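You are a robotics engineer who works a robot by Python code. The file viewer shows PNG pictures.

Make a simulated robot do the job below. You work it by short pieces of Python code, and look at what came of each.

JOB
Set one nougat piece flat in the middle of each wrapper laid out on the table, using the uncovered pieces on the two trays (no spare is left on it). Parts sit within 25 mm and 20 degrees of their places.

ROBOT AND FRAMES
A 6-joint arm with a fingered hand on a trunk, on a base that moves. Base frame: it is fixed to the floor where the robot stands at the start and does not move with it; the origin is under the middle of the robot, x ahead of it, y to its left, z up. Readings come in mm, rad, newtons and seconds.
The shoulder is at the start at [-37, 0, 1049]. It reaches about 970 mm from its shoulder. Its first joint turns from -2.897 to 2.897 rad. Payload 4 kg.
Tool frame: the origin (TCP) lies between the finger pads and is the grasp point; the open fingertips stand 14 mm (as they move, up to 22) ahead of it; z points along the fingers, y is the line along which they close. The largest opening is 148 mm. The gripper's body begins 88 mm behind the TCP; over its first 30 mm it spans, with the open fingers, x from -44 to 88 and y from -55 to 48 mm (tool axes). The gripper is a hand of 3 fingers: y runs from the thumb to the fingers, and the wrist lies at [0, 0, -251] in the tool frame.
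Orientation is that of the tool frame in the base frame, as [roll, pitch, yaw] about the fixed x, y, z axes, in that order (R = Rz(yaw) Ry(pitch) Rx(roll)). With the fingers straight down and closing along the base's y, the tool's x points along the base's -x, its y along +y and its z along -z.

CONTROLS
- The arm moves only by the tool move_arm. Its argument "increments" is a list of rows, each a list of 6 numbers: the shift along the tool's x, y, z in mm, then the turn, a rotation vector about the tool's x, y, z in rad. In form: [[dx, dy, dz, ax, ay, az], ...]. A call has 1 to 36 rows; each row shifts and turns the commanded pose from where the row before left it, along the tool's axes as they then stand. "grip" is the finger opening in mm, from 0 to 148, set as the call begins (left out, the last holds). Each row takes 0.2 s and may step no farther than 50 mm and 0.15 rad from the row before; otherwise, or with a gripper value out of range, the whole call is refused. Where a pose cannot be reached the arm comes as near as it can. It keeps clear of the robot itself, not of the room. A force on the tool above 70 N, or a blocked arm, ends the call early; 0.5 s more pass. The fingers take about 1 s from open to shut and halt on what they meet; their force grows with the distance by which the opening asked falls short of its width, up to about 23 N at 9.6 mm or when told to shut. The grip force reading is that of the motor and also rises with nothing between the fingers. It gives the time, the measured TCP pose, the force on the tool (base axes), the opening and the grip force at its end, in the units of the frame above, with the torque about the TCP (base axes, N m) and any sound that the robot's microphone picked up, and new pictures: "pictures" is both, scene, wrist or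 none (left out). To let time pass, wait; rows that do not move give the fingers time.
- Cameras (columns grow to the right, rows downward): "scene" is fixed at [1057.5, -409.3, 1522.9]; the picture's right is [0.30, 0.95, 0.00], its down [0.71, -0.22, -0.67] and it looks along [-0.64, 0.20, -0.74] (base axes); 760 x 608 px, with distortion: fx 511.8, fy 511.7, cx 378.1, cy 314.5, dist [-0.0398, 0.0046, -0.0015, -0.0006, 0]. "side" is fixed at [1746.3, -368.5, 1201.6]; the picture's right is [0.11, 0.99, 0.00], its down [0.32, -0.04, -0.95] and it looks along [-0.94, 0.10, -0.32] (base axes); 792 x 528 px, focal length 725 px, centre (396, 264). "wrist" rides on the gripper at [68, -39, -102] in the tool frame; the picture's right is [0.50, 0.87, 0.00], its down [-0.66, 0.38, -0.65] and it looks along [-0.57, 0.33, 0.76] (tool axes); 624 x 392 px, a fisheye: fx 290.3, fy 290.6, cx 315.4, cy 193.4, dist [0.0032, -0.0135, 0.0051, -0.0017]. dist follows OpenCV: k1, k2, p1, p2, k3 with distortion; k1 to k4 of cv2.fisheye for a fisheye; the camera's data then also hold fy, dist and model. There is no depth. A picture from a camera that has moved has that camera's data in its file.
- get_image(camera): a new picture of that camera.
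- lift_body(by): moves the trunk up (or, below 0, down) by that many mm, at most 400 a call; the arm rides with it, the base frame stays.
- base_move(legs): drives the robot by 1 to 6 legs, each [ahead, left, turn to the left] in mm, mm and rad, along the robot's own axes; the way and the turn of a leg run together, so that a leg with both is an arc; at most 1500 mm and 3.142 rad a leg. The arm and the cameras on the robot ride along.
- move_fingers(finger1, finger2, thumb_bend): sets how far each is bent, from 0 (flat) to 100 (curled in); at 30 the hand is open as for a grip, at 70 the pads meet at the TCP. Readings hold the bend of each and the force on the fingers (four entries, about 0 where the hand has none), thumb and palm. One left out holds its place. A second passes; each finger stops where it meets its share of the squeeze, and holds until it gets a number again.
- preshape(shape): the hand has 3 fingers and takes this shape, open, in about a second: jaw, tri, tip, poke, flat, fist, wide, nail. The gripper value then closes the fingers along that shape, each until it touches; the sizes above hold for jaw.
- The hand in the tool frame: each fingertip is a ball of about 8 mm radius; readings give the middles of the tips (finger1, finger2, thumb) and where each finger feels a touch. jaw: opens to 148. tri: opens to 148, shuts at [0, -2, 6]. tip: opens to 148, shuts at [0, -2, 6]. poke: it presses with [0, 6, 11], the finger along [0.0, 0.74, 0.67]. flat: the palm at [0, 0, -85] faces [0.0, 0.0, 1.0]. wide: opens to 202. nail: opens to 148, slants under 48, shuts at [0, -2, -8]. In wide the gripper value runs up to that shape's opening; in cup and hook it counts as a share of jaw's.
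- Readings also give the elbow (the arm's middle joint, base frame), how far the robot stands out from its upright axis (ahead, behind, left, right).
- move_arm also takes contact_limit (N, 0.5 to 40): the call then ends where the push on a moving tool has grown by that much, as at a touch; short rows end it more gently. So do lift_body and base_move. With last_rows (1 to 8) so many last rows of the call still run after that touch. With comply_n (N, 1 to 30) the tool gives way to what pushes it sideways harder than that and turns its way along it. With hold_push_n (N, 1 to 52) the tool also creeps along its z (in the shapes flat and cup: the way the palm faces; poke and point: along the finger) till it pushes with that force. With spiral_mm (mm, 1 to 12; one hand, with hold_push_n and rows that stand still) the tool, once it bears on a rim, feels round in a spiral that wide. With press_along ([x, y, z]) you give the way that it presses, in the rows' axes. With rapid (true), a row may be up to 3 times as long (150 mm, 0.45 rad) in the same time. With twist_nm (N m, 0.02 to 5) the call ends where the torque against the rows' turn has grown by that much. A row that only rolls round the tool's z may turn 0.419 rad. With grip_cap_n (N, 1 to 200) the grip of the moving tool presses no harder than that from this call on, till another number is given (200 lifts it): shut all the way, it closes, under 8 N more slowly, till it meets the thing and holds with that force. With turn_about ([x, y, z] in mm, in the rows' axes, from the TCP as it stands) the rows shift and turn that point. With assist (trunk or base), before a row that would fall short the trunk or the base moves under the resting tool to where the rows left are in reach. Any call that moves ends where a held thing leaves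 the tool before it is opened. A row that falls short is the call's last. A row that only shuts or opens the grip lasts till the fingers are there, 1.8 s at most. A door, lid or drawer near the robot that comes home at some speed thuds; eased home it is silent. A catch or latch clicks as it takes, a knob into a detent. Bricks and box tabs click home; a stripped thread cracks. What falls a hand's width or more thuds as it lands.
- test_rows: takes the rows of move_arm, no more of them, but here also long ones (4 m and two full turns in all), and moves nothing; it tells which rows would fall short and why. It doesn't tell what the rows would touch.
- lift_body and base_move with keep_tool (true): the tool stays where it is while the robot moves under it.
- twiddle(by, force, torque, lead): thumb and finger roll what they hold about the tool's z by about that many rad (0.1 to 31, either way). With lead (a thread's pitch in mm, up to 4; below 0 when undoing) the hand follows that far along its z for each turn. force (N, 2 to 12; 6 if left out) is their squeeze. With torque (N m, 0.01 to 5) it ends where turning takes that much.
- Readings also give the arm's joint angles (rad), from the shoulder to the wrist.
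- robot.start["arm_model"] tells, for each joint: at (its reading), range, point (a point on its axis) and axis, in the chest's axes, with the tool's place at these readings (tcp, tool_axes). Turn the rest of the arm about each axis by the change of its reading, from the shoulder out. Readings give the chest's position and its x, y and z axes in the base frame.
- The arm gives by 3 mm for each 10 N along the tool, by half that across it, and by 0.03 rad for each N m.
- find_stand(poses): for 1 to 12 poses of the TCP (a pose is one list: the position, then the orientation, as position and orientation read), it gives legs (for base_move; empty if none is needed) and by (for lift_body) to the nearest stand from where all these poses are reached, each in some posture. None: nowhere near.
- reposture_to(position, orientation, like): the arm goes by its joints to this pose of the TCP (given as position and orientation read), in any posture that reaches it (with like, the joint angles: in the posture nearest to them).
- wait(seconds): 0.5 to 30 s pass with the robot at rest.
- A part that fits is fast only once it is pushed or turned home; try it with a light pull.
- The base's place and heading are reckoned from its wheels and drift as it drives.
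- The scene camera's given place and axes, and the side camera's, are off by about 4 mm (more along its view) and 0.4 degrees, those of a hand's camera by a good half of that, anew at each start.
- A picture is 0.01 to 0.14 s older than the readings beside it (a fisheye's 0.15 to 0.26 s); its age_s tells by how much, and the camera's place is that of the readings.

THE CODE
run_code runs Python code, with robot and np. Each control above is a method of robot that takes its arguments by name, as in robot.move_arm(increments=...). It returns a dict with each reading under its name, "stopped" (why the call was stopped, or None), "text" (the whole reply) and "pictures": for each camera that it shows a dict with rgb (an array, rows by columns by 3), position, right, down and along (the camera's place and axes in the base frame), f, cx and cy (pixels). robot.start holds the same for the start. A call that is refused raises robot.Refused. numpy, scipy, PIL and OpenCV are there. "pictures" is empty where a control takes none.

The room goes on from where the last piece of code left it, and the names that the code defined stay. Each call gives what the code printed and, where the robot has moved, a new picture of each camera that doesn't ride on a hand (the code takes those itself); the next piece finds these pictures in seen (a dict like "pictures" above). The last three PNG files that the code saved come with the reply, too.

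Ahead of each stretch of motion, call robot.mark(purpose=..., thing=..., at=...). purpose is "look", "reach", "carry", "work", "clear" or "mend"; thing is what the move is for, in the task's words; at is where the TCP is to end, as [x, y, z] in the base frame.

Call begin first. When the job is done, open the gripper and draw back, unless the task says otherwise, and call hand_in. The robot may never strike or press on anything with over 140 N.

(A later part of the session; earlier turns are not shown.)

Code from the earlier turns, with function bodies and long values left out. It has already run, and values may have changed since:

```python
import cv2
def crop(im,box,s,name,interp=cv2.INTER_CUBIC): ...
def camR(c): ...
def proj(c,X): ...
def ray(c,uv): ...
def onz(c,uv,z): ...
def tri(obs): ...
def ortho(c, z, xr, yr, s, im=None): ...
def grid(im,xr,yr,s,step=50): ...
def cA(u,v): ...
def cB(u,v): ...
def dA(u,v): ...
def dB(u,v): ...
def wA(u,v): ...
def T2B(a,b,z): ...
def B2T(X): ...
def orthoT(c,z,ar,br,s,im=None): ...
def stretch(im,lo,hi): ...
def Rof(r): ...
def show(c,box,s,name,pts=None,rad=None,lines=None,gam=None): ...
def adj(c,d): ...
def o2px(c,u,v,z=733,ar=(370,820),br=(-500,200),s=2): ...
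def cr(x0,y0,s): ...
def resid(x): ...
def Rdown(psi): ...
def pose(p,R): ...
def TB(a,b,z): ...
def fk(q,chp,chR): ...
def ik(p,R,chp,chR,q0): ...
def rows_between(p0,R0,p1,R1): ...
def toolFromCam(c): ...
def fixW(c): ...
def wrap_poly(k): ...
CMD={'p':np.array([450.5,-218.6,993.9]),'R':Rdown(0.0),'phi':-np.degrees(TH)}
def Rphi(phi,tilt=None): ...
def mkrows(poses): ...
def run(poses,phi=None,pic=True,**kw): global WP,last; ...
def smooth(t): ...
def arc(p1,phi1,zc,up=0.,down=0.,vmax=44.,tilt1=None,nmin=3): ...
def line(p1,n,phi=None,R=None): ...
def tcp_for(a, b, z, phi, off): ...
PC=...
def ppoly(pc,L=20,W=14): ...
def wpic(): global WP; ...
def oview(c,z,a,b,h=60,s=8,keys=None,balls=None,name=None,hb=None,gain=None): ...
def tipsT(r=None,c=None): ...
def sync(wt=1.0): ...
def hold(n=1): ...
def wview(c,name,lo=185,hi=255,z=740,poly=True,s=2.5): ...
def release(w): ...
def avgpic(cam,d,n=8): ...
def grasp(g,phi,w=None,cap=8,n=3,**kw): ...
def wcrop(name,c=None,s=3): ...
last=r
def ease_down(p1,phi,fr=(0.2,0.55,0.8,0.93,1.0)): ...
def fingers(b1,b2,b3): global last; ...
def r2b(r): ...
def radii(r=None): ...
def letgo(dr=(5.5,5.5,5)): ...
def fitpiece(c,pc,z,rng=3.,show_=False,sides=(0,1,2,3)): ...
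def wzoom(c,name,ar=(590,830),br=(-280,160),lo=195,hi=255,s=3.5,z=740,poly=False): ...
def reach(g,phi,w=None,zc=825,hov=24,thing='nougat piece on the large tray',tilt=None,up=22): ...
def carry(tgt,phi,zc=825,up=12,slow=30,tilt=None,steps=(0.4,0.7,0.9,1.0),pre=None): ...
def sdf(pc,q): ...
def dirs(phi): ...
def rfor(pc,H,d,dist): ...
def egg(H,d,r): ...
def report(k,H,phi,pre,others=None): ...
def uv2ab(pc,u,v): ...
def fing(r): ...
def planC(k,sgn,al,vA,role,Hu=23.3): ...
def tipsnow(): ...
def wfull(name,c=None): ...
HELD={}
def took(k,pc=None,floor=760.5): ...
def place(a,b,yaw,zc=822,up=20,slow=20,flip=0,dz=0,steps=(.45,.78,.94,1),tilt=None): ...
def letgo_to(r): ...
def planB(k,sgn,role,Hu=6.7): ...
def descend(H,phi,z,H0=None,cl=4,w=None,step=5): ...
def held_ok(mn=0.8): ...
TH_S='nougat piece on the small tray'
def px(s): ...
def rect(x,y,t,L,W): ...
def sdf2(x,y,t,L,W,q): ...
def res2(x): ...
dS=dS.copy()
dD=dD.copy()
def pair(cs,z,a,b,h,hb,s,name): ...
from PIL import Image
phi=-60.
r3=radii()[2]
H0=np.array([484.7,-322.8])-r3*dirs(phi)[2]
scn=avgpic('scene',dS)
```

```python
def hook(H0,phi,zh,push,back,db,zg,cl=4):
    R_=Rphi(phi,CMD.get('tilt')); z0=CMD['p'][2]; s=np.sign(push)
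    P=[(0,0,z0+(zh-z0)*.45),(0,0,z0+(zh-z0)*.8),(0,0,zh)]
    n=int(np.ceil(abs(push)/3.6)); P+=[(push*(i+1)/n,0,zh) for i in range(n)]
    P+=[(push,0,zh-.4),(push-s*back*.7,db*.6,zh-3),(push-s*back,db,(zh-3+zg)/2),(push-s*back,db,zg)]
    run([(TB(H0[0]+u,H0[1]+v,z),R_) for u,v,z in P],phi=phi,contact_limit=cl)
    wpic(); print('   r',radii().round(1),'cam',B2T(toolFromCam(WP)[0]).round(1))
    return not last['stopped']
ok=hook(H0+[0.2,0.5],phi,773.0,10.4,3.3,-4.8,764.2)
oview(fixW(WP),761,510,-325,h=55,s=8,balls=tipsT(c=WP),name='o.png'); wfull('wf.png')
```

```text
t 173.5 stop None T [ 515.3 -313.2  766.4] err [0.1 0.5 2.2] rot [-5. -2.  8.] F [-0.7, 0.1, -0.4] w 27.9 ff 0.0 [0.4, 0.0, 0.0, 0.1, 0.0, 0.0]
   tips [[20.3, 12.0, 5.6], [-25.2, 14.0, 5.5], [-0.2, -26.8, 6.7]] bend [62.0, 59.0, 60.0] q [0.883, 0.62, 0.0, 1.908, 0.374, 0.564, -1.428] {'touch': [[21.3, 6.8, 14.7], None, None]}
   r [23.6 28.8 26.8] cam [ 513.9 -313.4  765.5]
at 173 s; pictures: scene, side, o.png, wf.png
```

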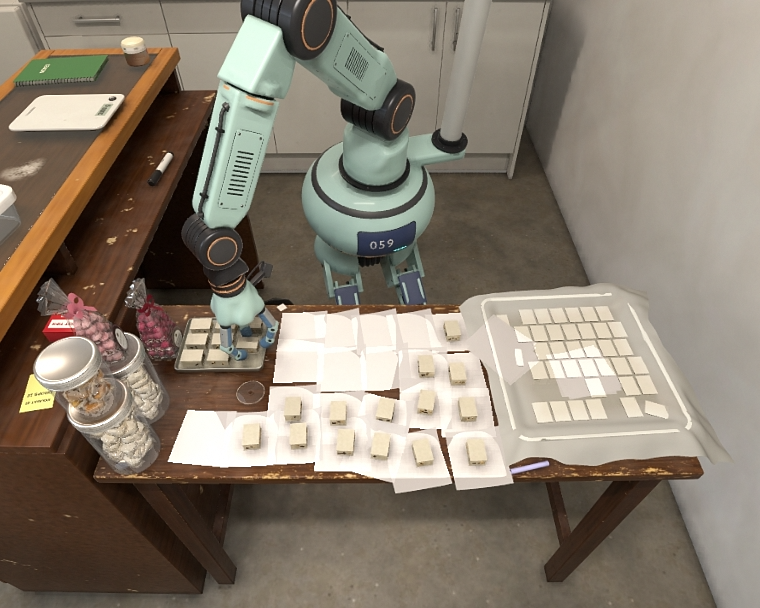

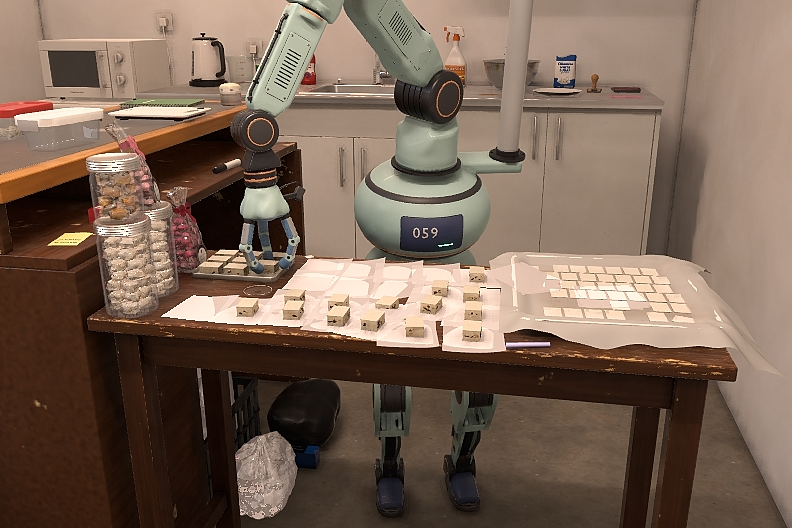

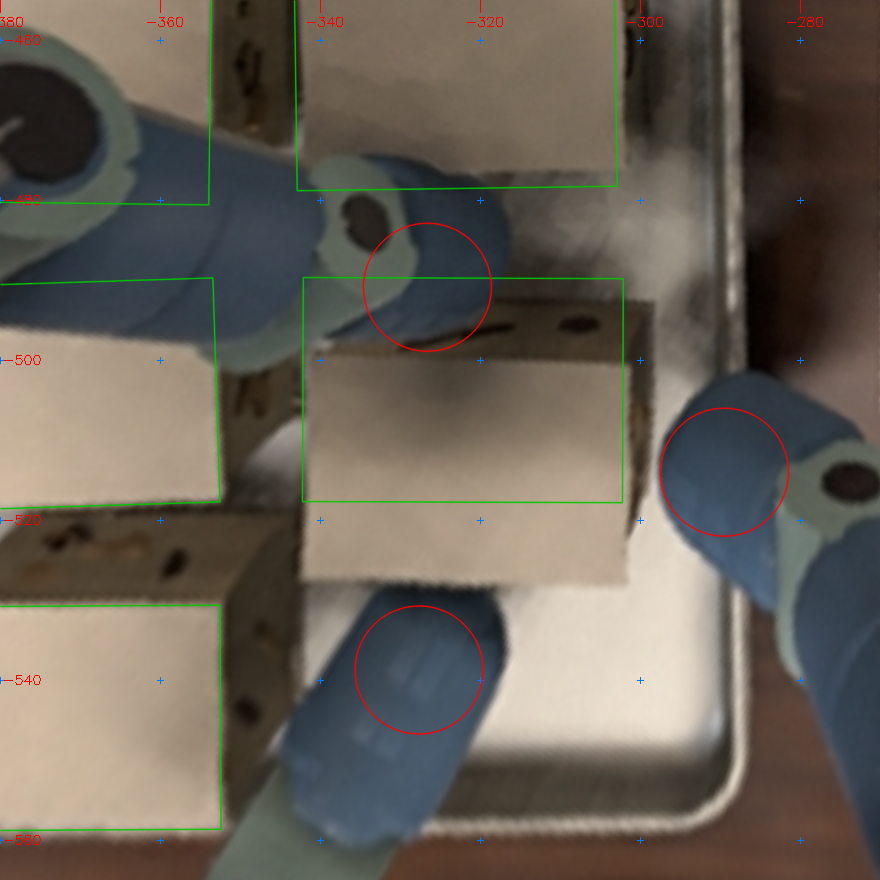

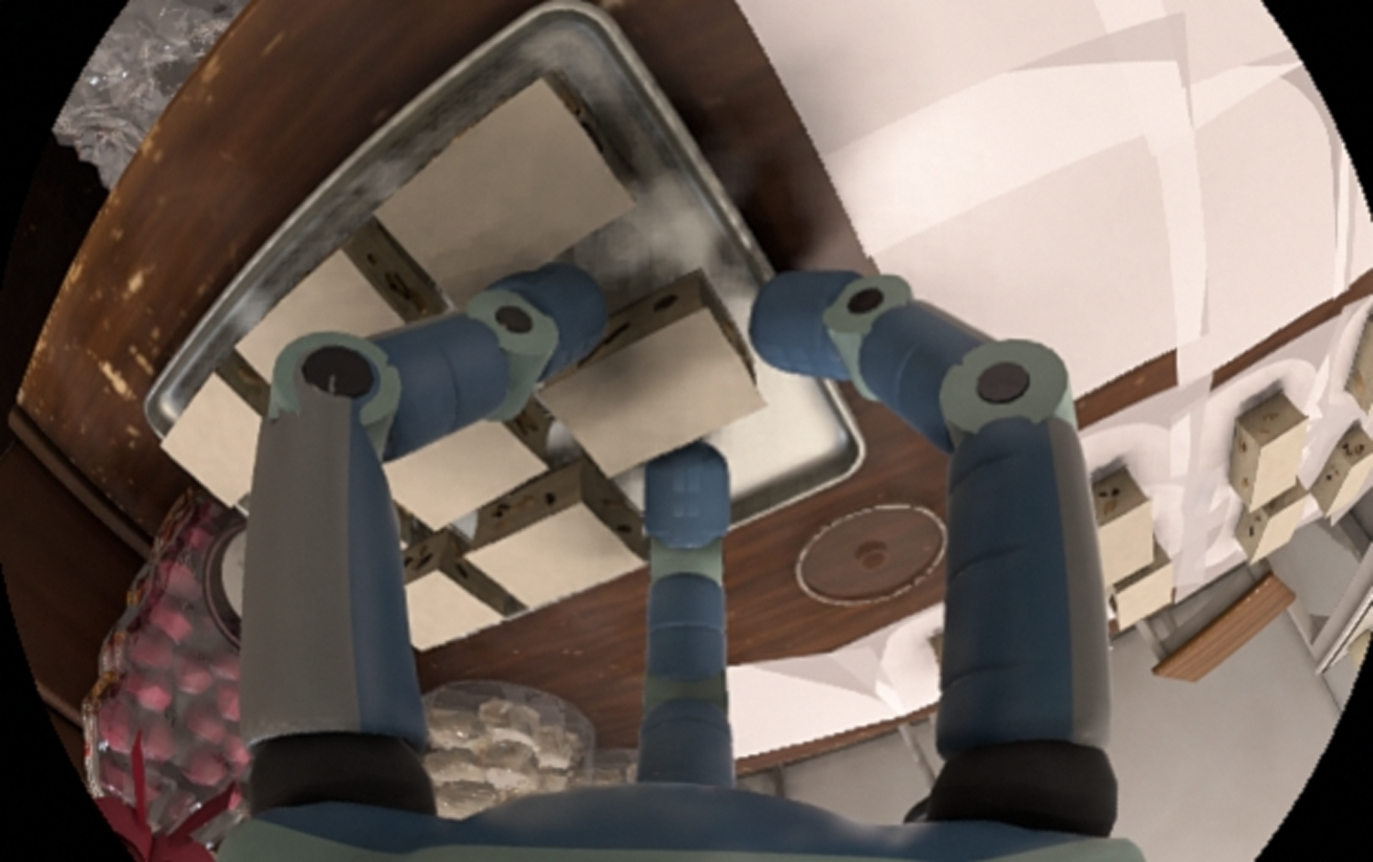

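```python
fingers(*r2b([16.8,21.3,21.3])); print(radii(), held_ok())
wpic(); oview(fixW(WP),761,510,-325,h=50,s=8,balls=tipsT(c=WP),name='o.png'); print(B2T(toolFromCam(WP)[0]).round(1))
scn=avgpic('scene',dS); sd=avgpic('side',dD)
def circ(c,im,ctr,r,zs,col,s,box):
    for z in zs:
        t=np.linspace(0,2*np.pi,60); P=np.array([TB(ctr[0]+r*np.cos(x),ctr[1]+r*np.sin(x),z) for x in t])
        q=(proj(c,P)+0.5-np.array(box[:2]))*s
        cv2.polylines(im,[q.round().astype(np.int32)],False,col,1,cv2.LINE_AA)
for c,box,nm in ((scn,(20,270,220,490),'c1.png'),(sd,(70,130,270,340),'c2.png')):
    im=np.array(Image.fromarray(np.clip(c['rgb'],0,255).astype(np.uint8)).crop(box).resize(((box[2]-box[0])*5,(box[3]-box[1])*5),Image.BICUBIC))
    circ(c,im,(735,-480),45,(740,890,1000),(0,255,0),5,box); circ(c,im,(632,-493),45,(740,890),(255,255,0),5,box)
    Image.fromarray(im).save(nm)
```

```text
t 174.5 stop None T [ 515.2 -313.3  766.3] F [-0.1, -0.1, -0.7] w 20.9 [3.3, 4.2, 0.1, 0.0, 3.7, 0.0] tips [[15.9, 8.5, 7.3], [-19.7, 12.1, 6.6], [-0.1, -22.5, 6.4]] bend [64.0, 62.0, 62.0] [[10.8, 6.5, 5.8], [-17.3, 7.0, 6.2], [-2.8, -17.8, 6.0]]
[18.0294204  23.11925604 22.50022222] True
[ 513.8 -313.4  765.4]
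at 175 s; pictures: scene, side, o.png, c1.png, c2.png
```

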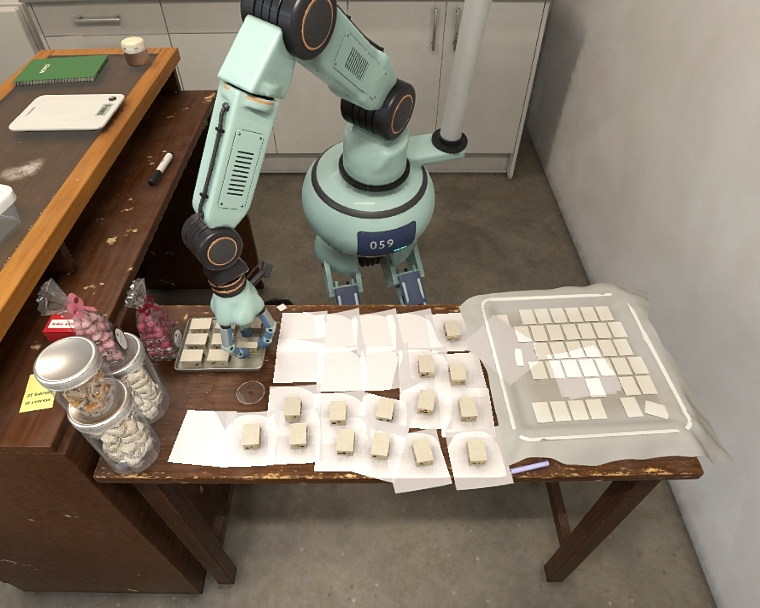

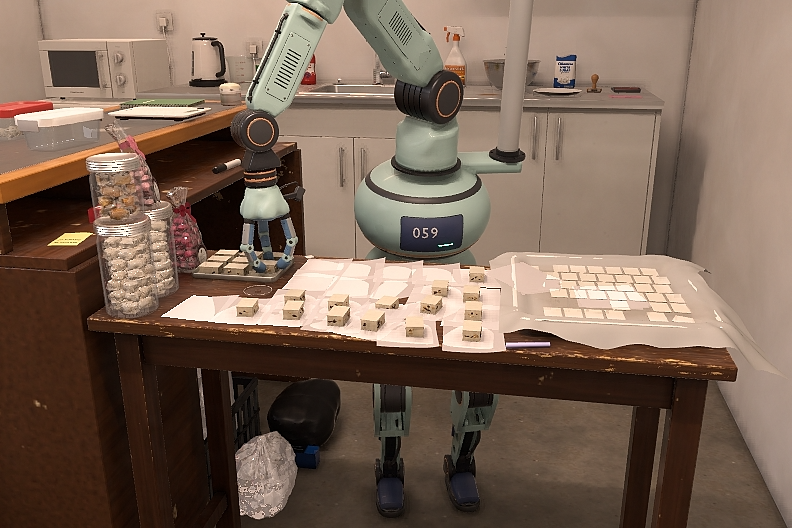

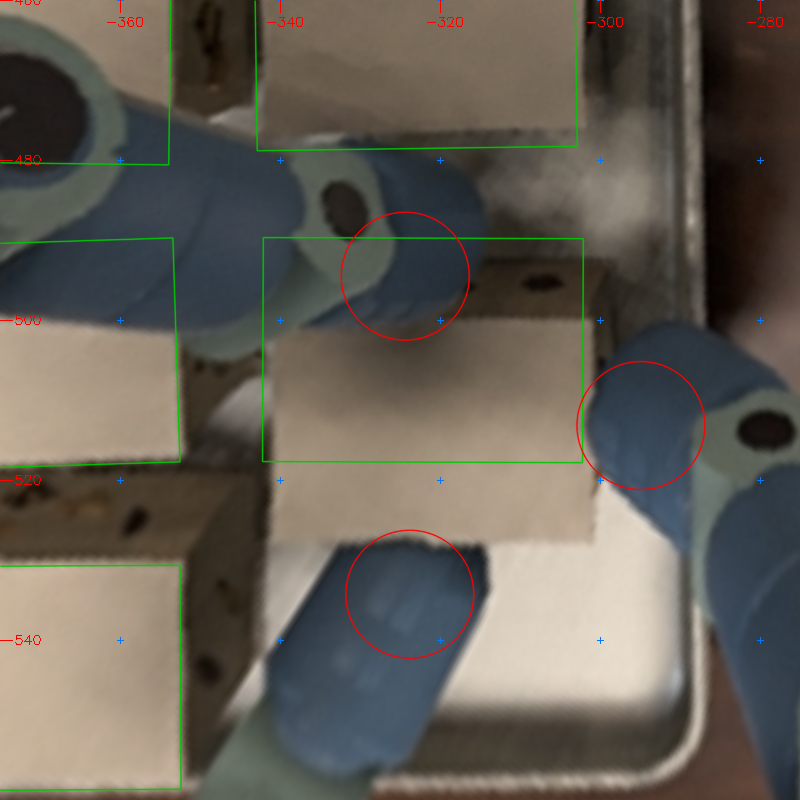

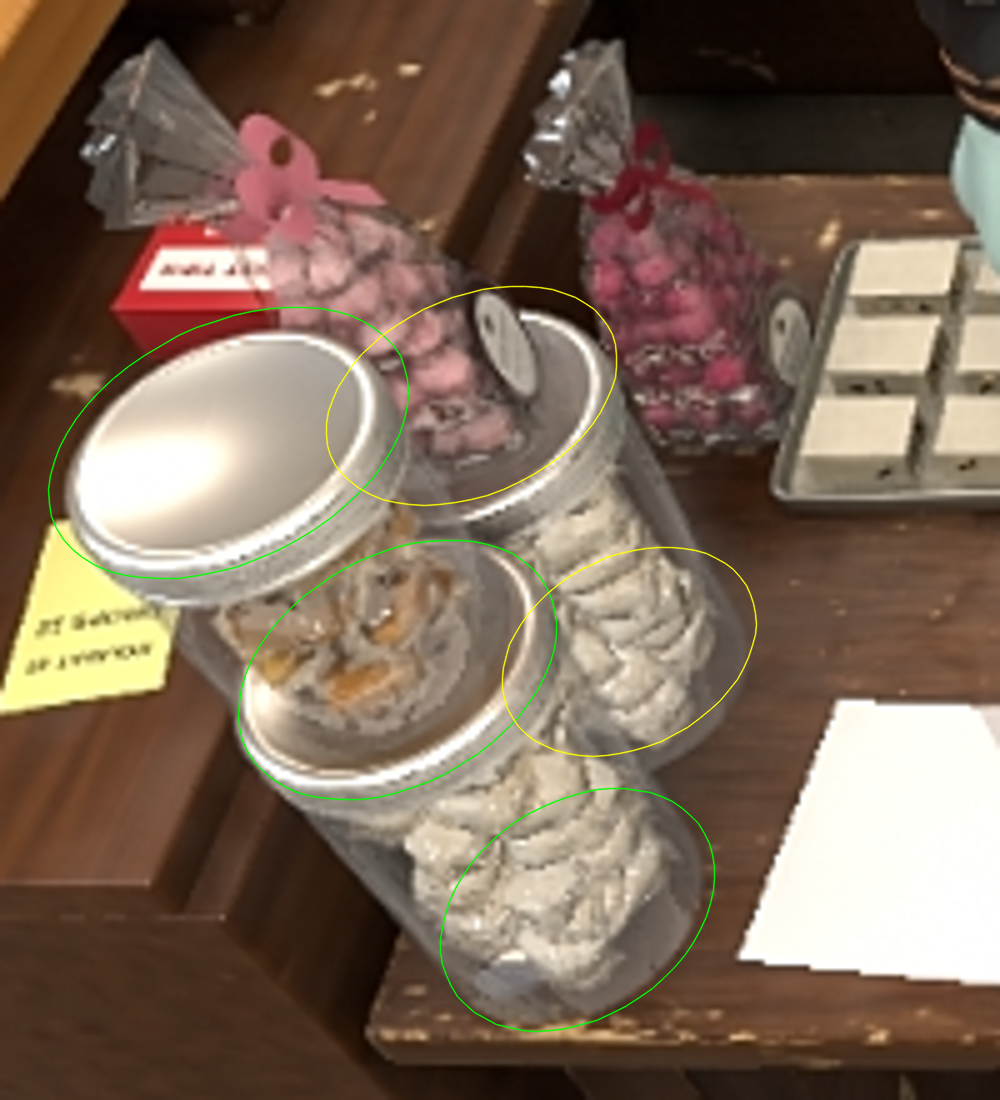

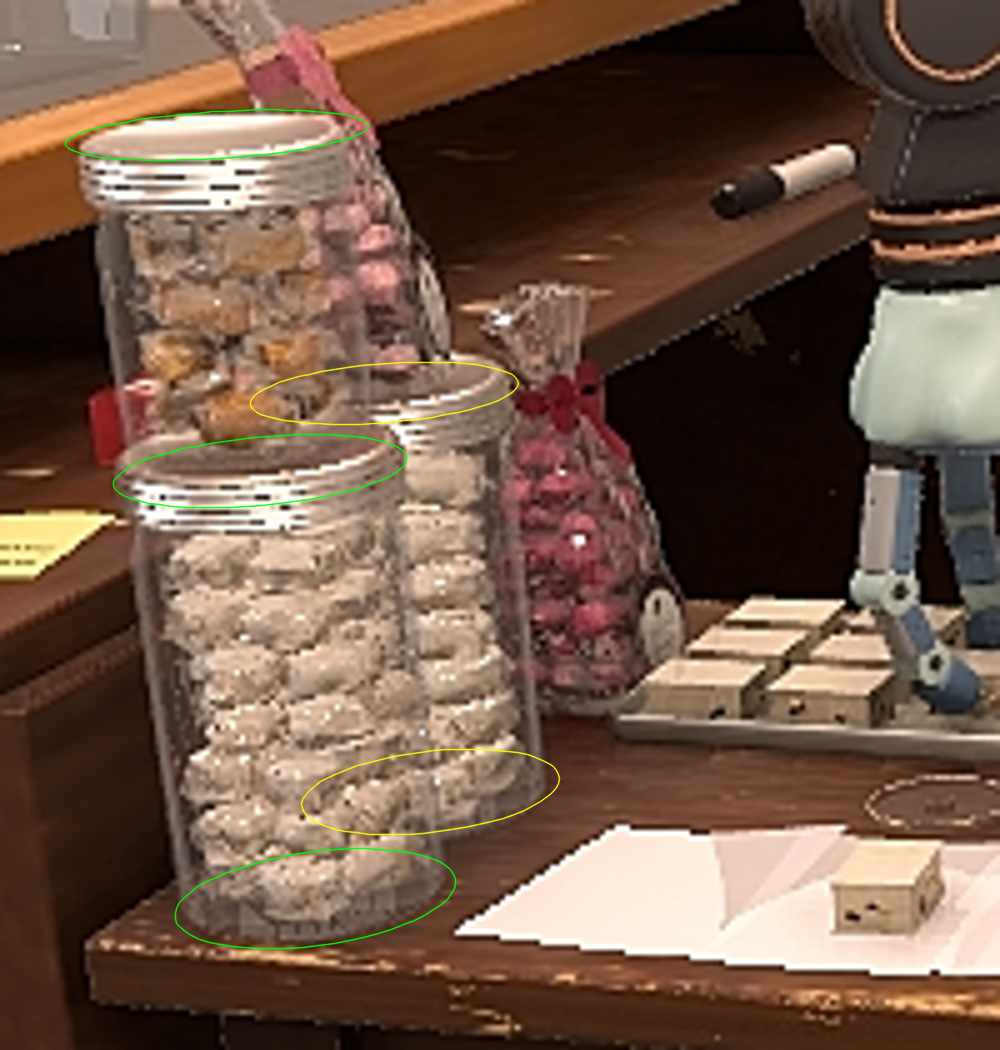

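```python
took('MR',pc=(514.8,-321,90.7,761),floor=743.2)
def rot2(v,d): t=np.radians(d); return (v[0]*np.cos(t)-v[1]*np.sin(t),v[0]*np.sin(t)+v[1]*np.cos(t))
ph1=-4+HELD['dphi']; tl=rot2(CMD['tilt'],ph1-CMD['phi']); print(ph1,tl)
place(707,-367,-4,zc=805,up=20,slow=24,dz=0.0,tilt=tl)
print(radii(),held_ok())
scn=avgpic('scene',dS); oview(scn,758,700,-365,h=70,s=6,keys=[],name='o.png'); wfull('wf.png')
```

```text
{'off': array([-6.53705118, -3.72523839]), 'dphi': -150.7, 'h': np.float64(22.11577102957301)}
-154.7 (np.float64(-0.3277540345201626), np.float64(-3.9865495472721464))
t 178.8 stop None T [ 713.9 -368.4  763.3] err [-0.6 -0.8  1.6] rot [-1. -4.  5.] F [0.7, 0.5, 0.0] w 20.8 ff 5.8 [2.9, 4.2, 0.0, 0.1, 3.8, 0.1]
   tips [[16.3, 9.4, 5.9], [-19.7, 12.1, 6.6], [-0.1, -22.5, 6.4]] bend [64.0, 62.0, 62.0] q [0.778, 0.97, 0.0, 1.1, 0.199, 0.883, 0.541] {'touch': [[10.1, 6.5, 5.7], [-17.4, 8.0, 6.1], [-2.8, -18.1, 5.8]]}
[18.81621641 23.11925604 22.50022222] True
at 179 s; pictures: scene, side, o.png, wf.png
```

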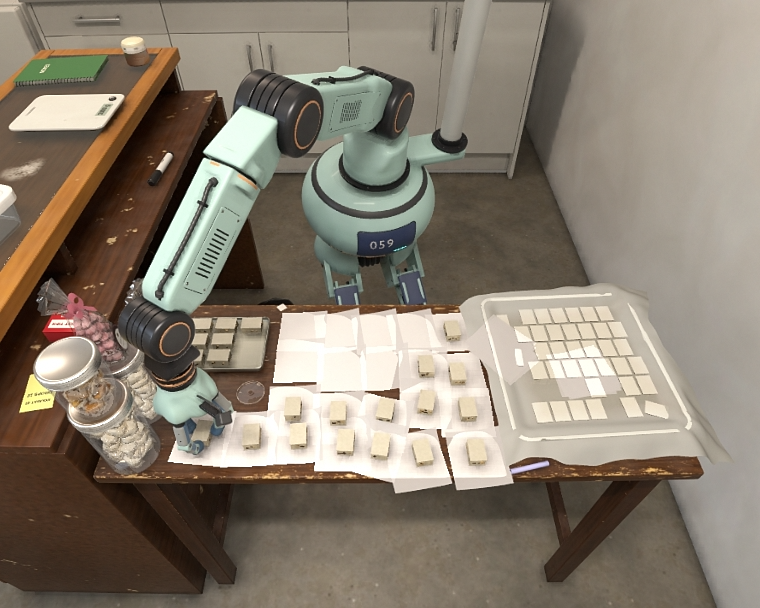

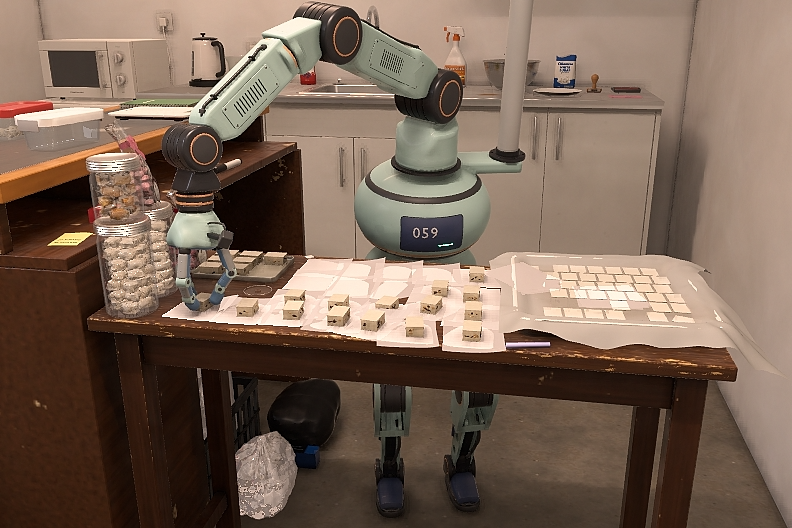

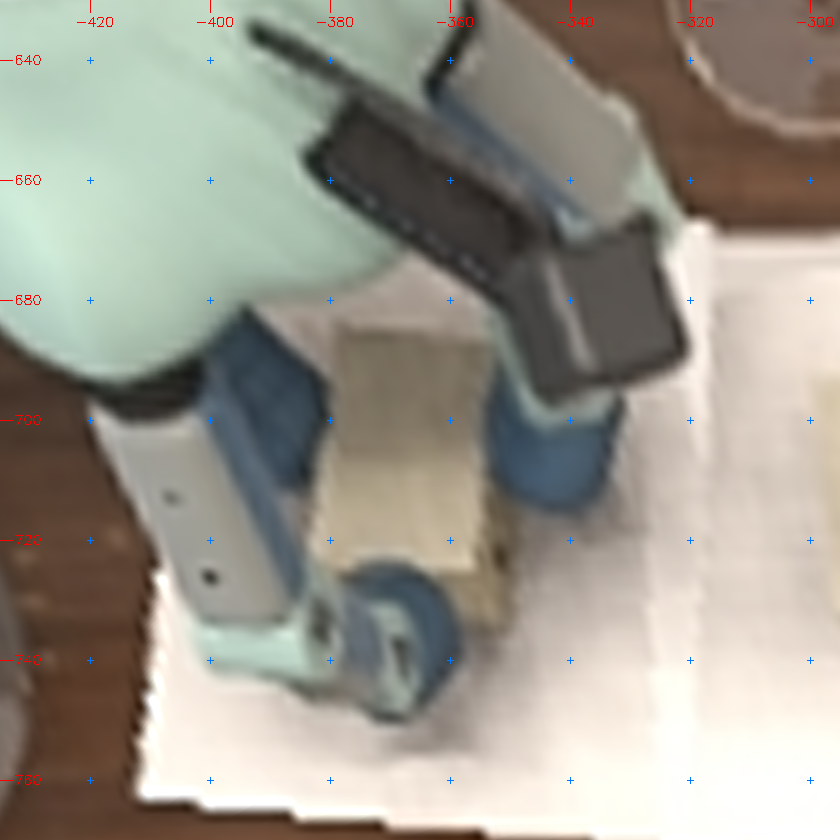

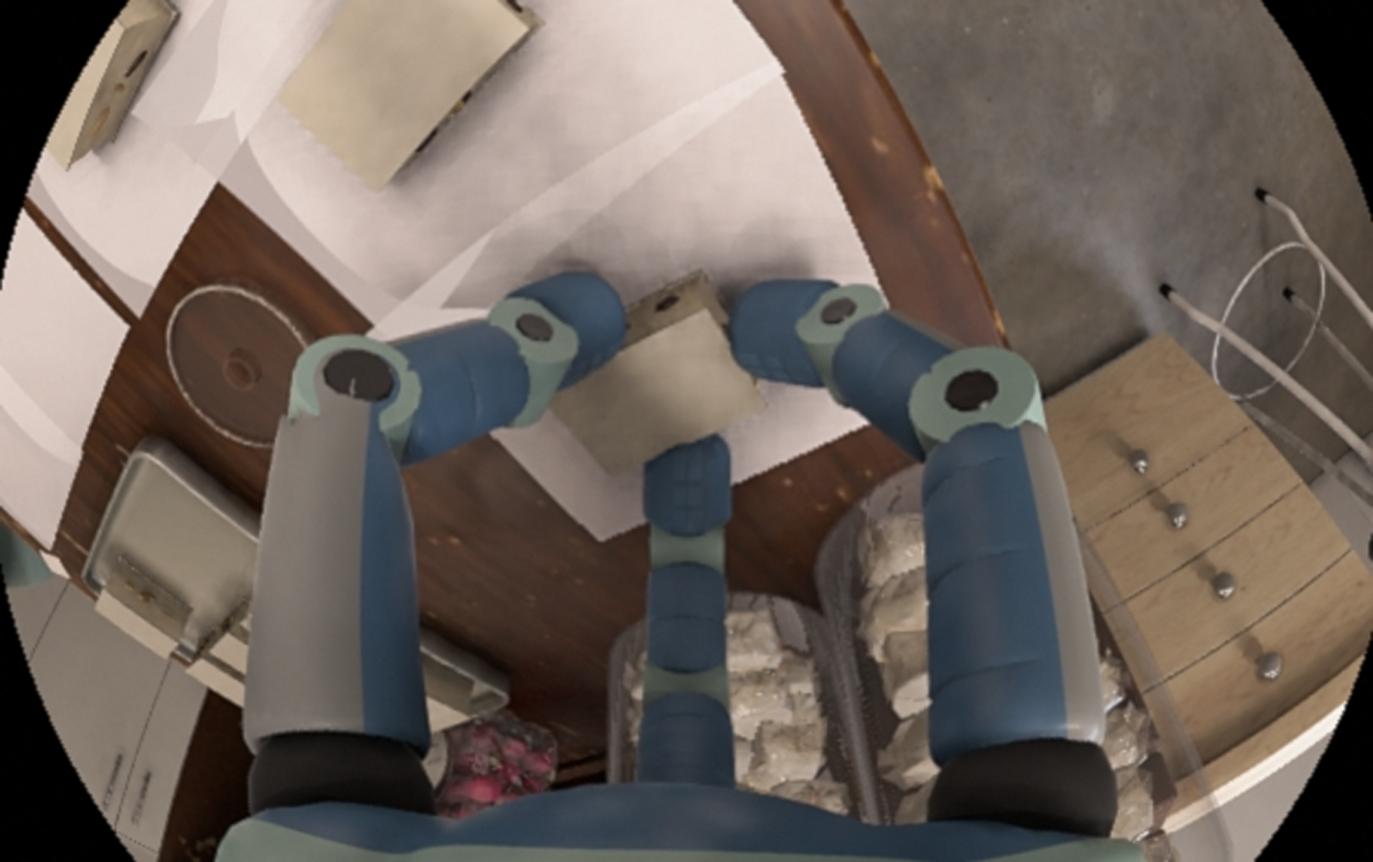

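```python
for k in ('FR','FC','MC','NC'):
    f_=fitpiece(scn,PC[k],761,rng=2.3); print(k,PC[k],f_)
    if k=='FR': PC[k]=f_
letgo_to([21.8,27.0,25.7]); print(radii())
phi=PC['FR'][2]-150.; r3=radii()[2]
H0=uv2ab(PC['FR'],-0.8,14+8+2.0)-r3*dirs(phi)[2]; print(H0,phi)
reach(TB(*H0,769.5),phi,zc=805,up=24,hov=15,thing=TH_S,tilt=(4,0))
print(radii(),B2T(toolFromCam(WP)[0]).round(1))
oview(fixW(WP),761,470,-330,h=60,s=7,balls=tipsT(c=WP),name='o.png')
scn=avgpic('scene',dS); wview(scn,'w.png',lo=150)
```

```text
FR (np.float64(464.5), np.float64(-323.1), 90.8, 761) (np.float64(463.2), np.float64(-322.4), np.float64(91.3), 761)
FC (np.float64(466.3), np.float64(-373.8), np.float64(89.3), 761) (np.float64(466.6), np.float64(-373.6), np.float64(90.3), 761)
MC (np.float64(504.3), np.float64(-373.0), np.float64(91.8), 761) (np.float64(504.7), np.float64(-372.6), np.float64(91.8), 761)
NC (544.7, -372.5, 90.3, 761) (np.float64(545.1), np.float64(-372.2), np.float64(90.3), 761)
t 179.8 stop None T [ 713.9 -368.5  763.5] F [0.3, -0.9, -0.5] w 27.8 [0.0, 0.0, 0.0, 0.0, 0.0, 0.0] tips [[19.7, 11.3, 6.7], [-24.9, 13.9, 4.3], [-0.5, -27.1, 6.3]] bend [62.0, 59.0, 59.0] None
[22.71079039 28.51701247 27.10461215]
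[ 462.38410244 -309.66292606] -58.7
t 183.5 stop None T [ 462.9 -310.6  785. ] err [ 0.5 -0.9  0.5] rot [-1.  2.  5.] F [-0.3, -0.1, -0.8] w 27.6 ff 0.1 [0.1, 0.1, 0.0, 0.0, 0.1, 0.0]
   tips [[19.7, 11.3, 6.7], [-24.9, 13.9, 4.3], [-0.5, -27.1, 6.3]] bend [62.0, 59.0, 59.0] q [0.948, 0.52, 0.0, 2.068, 0.408, 0.527, -1.552] {}
[22.71079039 28.51701247 27.10461215] [ 461.7 -309.   783.4]
at 183 s; pictures: scene, side, o.png, w.png
```

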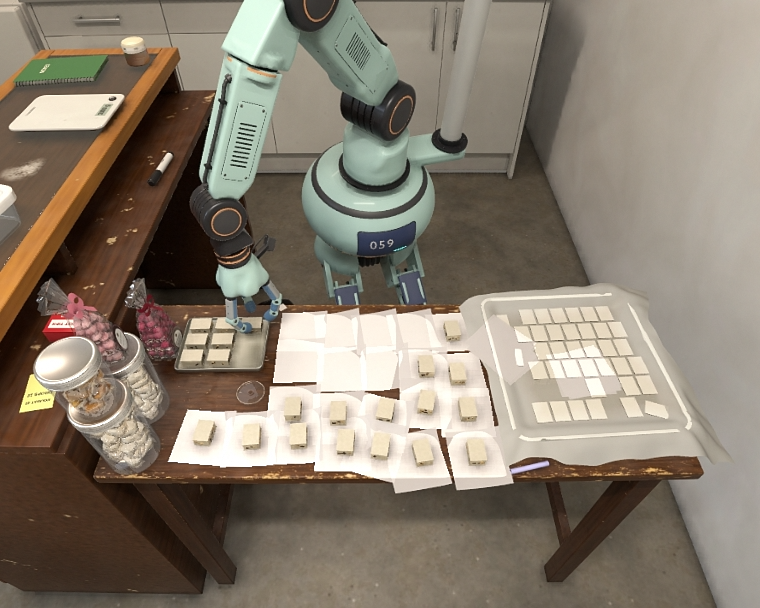

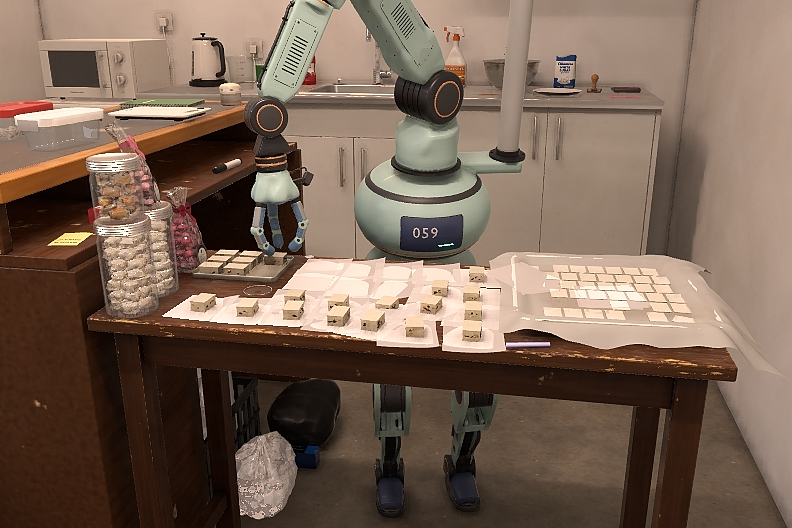

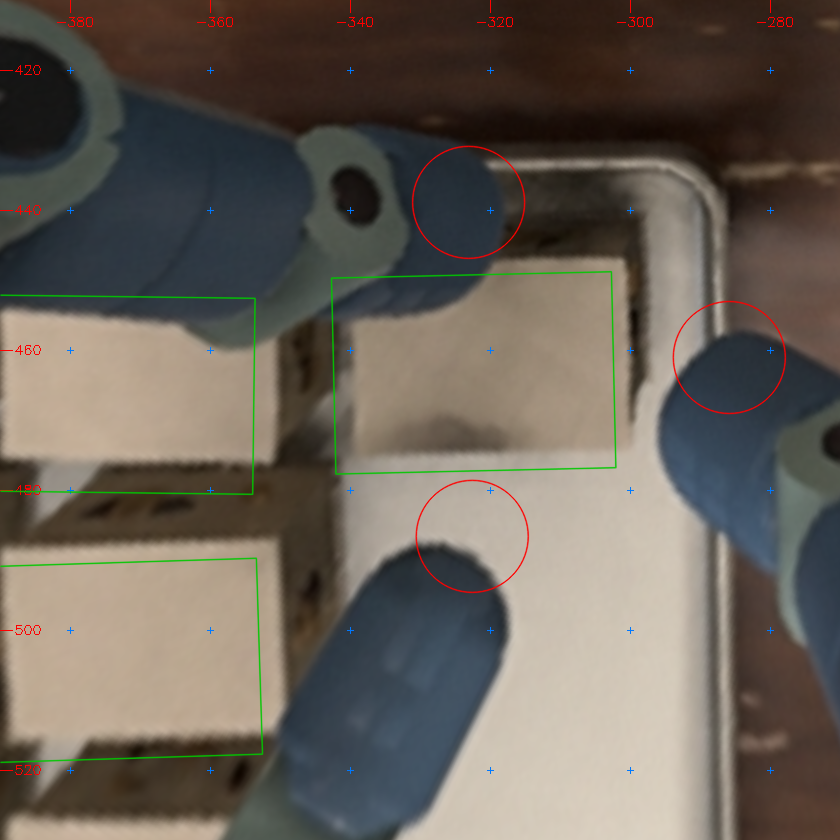

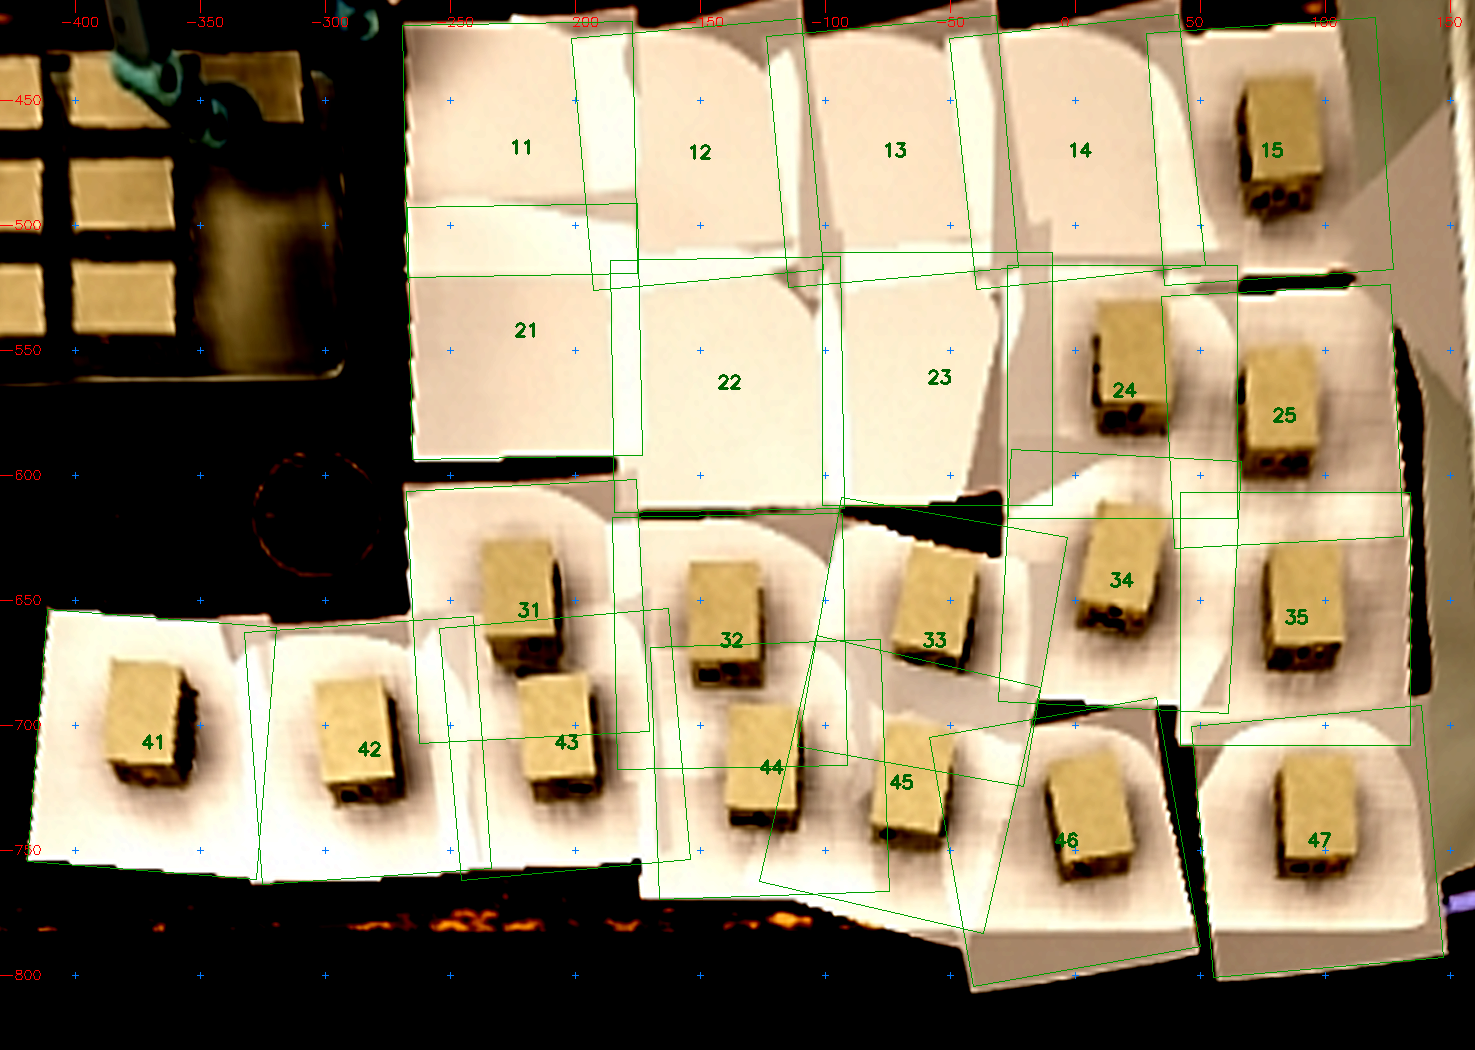

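```python
ok=hook(H0+[-1.0,1.2],phi,769.5,14.0,1.9,-5.0,764.0)
oview(fixW(WP),761,475,-325,h=55,s=8,balls=tipsT(c=WP),name='o0.png')
f=np.array(last['finger forces'])
if ok and f.max()<2.5:
    fingers(*r2b([16.8,21.3,21.3])); print(radii(), held_ok())
    wpic(); oview(fixW(WP),761,475,-325,h=55,s=8,balls=tipsT(c=WP),name='o.png'); print(B2T(toolFromCam(WP)[0]).round(1))
```

```text
t 186.5 stop stopped in row 11: the force on the tool changed by as much as was asked; the commanded pose now lies on the row's line, as far along as the tool got T [ 475.  -312.5  764.9] err [1.5 0.9 0.9] rot [ 0. -0.  0.] F [-1.0, -0.3, 0.7] w 27.6 ff 0.7 [0.7, 0.0, 0.0, 0.0, 0.0, 0.0]
   tips [[19.7, 11.3, 6.7], [-24.9, 13.9, 4.3], [-0.5, -27.1, 6.3]] bend [62.0, 59.0, 59.0] q [0.934, 0.579, 0.0, 2.026, 0.422, 0.508, -1.55] {'touch': [[18.8, 11.4, 13.9], None, None]}
   r [22.7 28.5 27.1] cam [ 472.3 -312.7  765.2]
at 187 s; pictures: scene, side, o0.png
```

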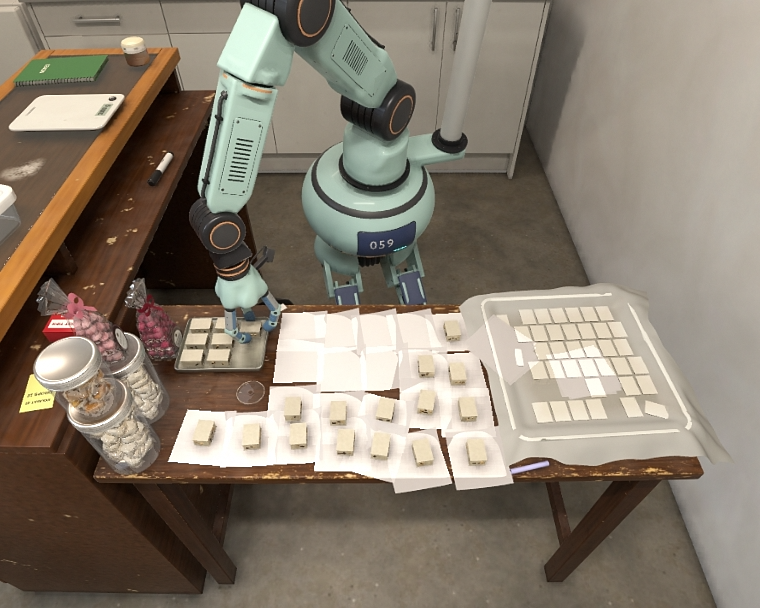

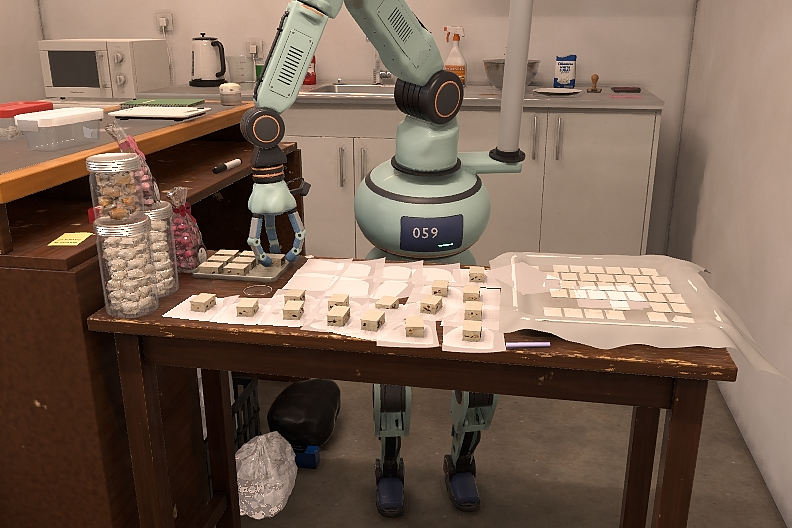

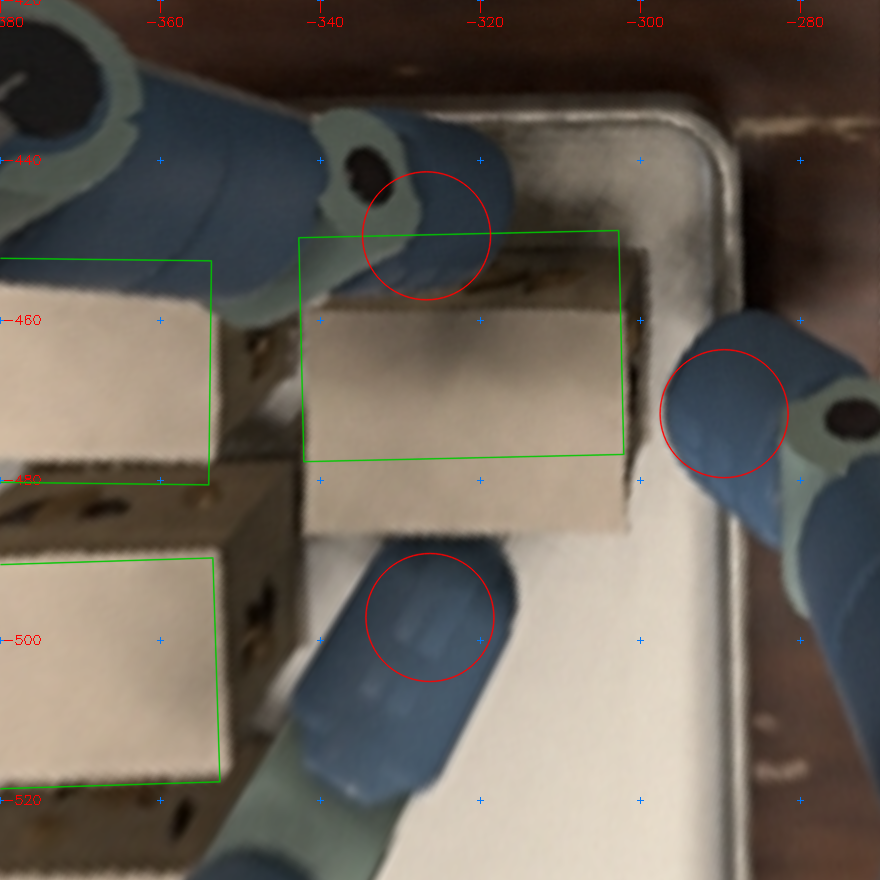

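```python
CMD['p'][2]=764.8
fingers(*r2b([16.3,21.3,21.3])); print(radii(), held_ok())
wpic(); oview(fixW(WP),761,475,-325,h=55,s=8,balls=tipsT(c=WP),name='o0.png'); print(B2T(toolFromCam(WP)[0]).round(1))
if held_ok():
    took('FR',pc=(473.9,-321.2,91,761),floor=743.2); HELD['dphi']+=180
    ph1=1+HELD['dphi']; tl=rot2(CMD['tilt'],ph1-CMD['phi']); print(ph1,tl)
    place(543,-220,1,zc=800,up=20,slow=22,dz=-0.4,tilt=tl)
    print(radii(),held_ok())
    scn=avgpic('scene',dS); oview(scn,758,540,-220,h=70,s=6,keys=[],name='o.png'); wfull('wf.png')
```

```text
t 187.8 stop None T [ 474.7 -312.5  764.9] F [-0.5, -0.5, 0.5] w 22.3 [0.2, 4.4, 0.0, 0.0, 4.4, 0.0] tips [[16.1, 11.3, 5.6], [-19.5, 12.9, 6.3], [0.3, -22.6, 6.8]] bend [64.0, 62.0, 62.0] [None, [-15.8, 6.0, 5.7], [-2.6, -18.3, 5.7]]
[19.66977377 23.38076132 22.60199106] False
[ 472.1 -312.7  765.2]
at 188 s; pictures: scene, side, o0.png
```

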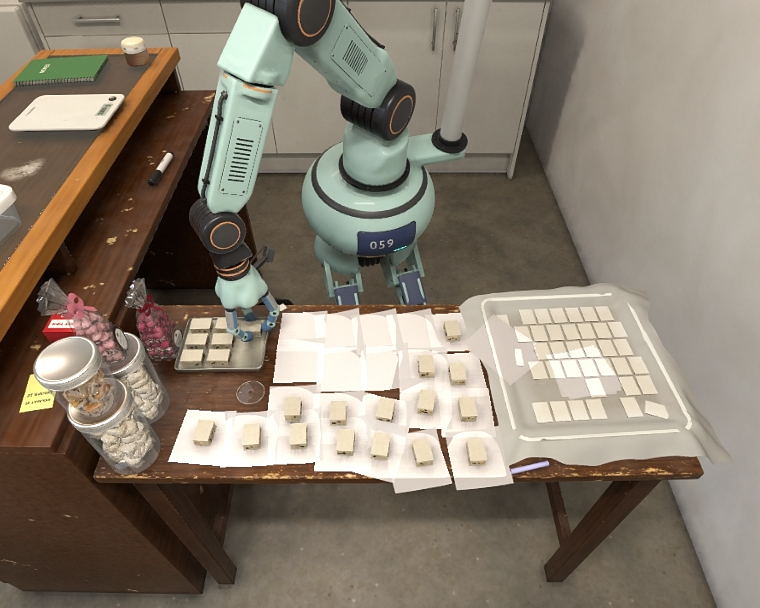

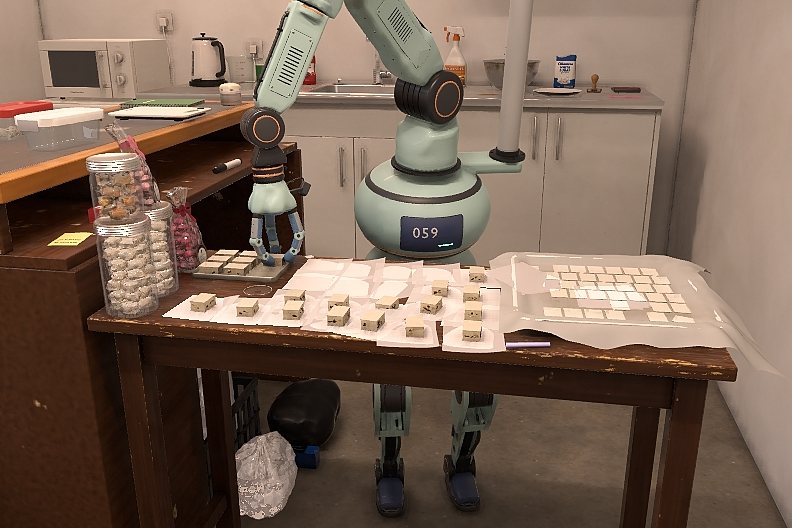

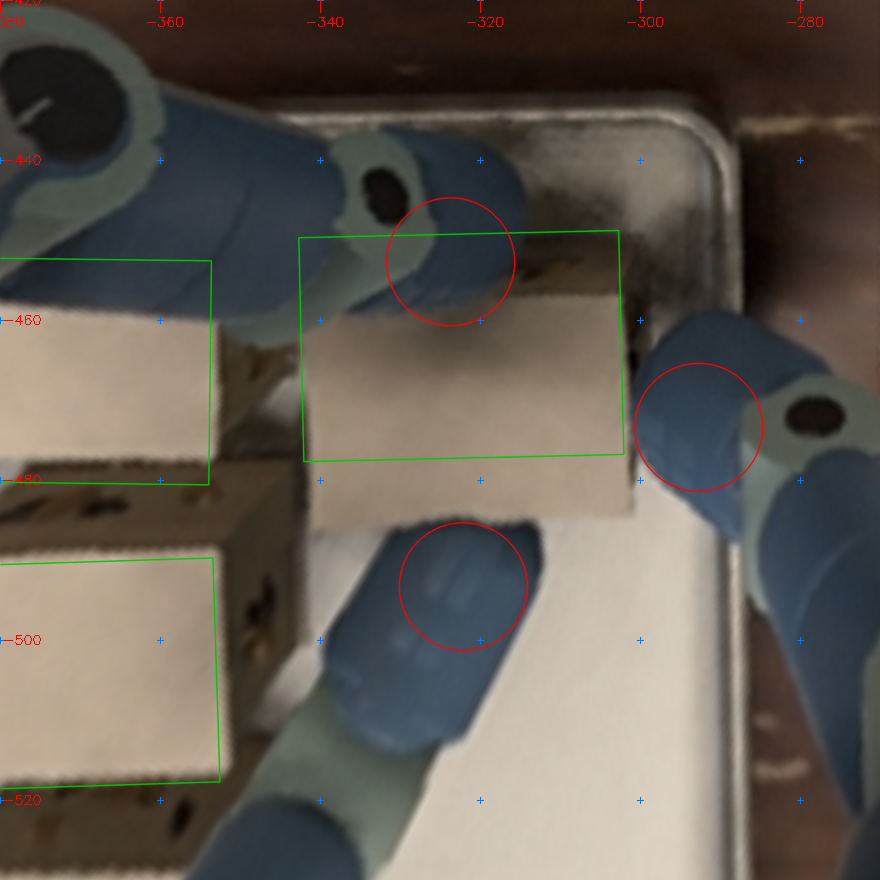

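```python
last=robot.move_fingers(finger1=float(r2b(15.6))); print(last['finger forces'],radii(),last.get('touch'),held_ok())
wpic(); oview(fixW(WP),761,475,-325,h=55,s=8,balls=tipsT(c=WP),name='o0.png'); print(B2T(toolFromCam(WP)[0]).round(1))
f=np.array(last['finger forces'])
if f[1]>2.5 and f[4]>2.5:
    took('FR',pc=(473,-321.4,92.5,761),floor=743.2); HELD['dphi']+=180
    ph1=1+HELD['dphi']; tl=rot2(CMD['tilt'],ph1-CMD['phi']); print(ph1,tl)
    place(543,-220,1,zc=800,up=20,slow=22,dz=-0.4,tilt=tl)
    print(radii(),held_ok())
    scn=avgpic('scene',dS); oview(scn,758,540,-220,h=70,s=6,keys=[],name='o.png'); wfull('wf.png')
```

```text
[0.3, 2.9, 0.0, 0.0, 3.0, 0.0] [18.92353033 24.27364826 22.00363606] [[8.7, 4.6, 4.5], [-18.1, 7.1, 7.0], [-3.2, -16.9, 5.6]] False
[ 472.2 -312.8  765.5]
{'off': array([-6.88862532, -4.82186836]), 'dphi': np.float64(-151.2), 'h': np.float64(21.978859836977904)}
29.80000000000001 (np.float64(0.10470779323149167), np.float64(3.998629299902229))
t 192.8 stop None T [ 535.8 -219.2  761.5] err [1.2 0.  0.3] rot [-2. -4.  2.] F [-0.3, -0.7, 1.0] w 19.7 ff 2.8 [0.5, 2.9, 0.0, 0.0, 2.8, 0.1]
   tips [[16.7, 8.9, 5.6], [-20.7, 13.4, 7.9], [-0.4, -22.0, 6.1]] bend [65.0, 61.0, 62.0] q [0.637, 0.574, 0.0, 1.963, 0.171, 0.527, -2.573] {'touch': [[10.4, 5.0, 6.1], [-18.5, 7.7, 6.7], [-3.1, -16.7, 6.0]]}
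[18.92353033 24.65866987 22.00363606] False
at 193 s; pictures: scene, side, o0.png, o.png, wf.png
```

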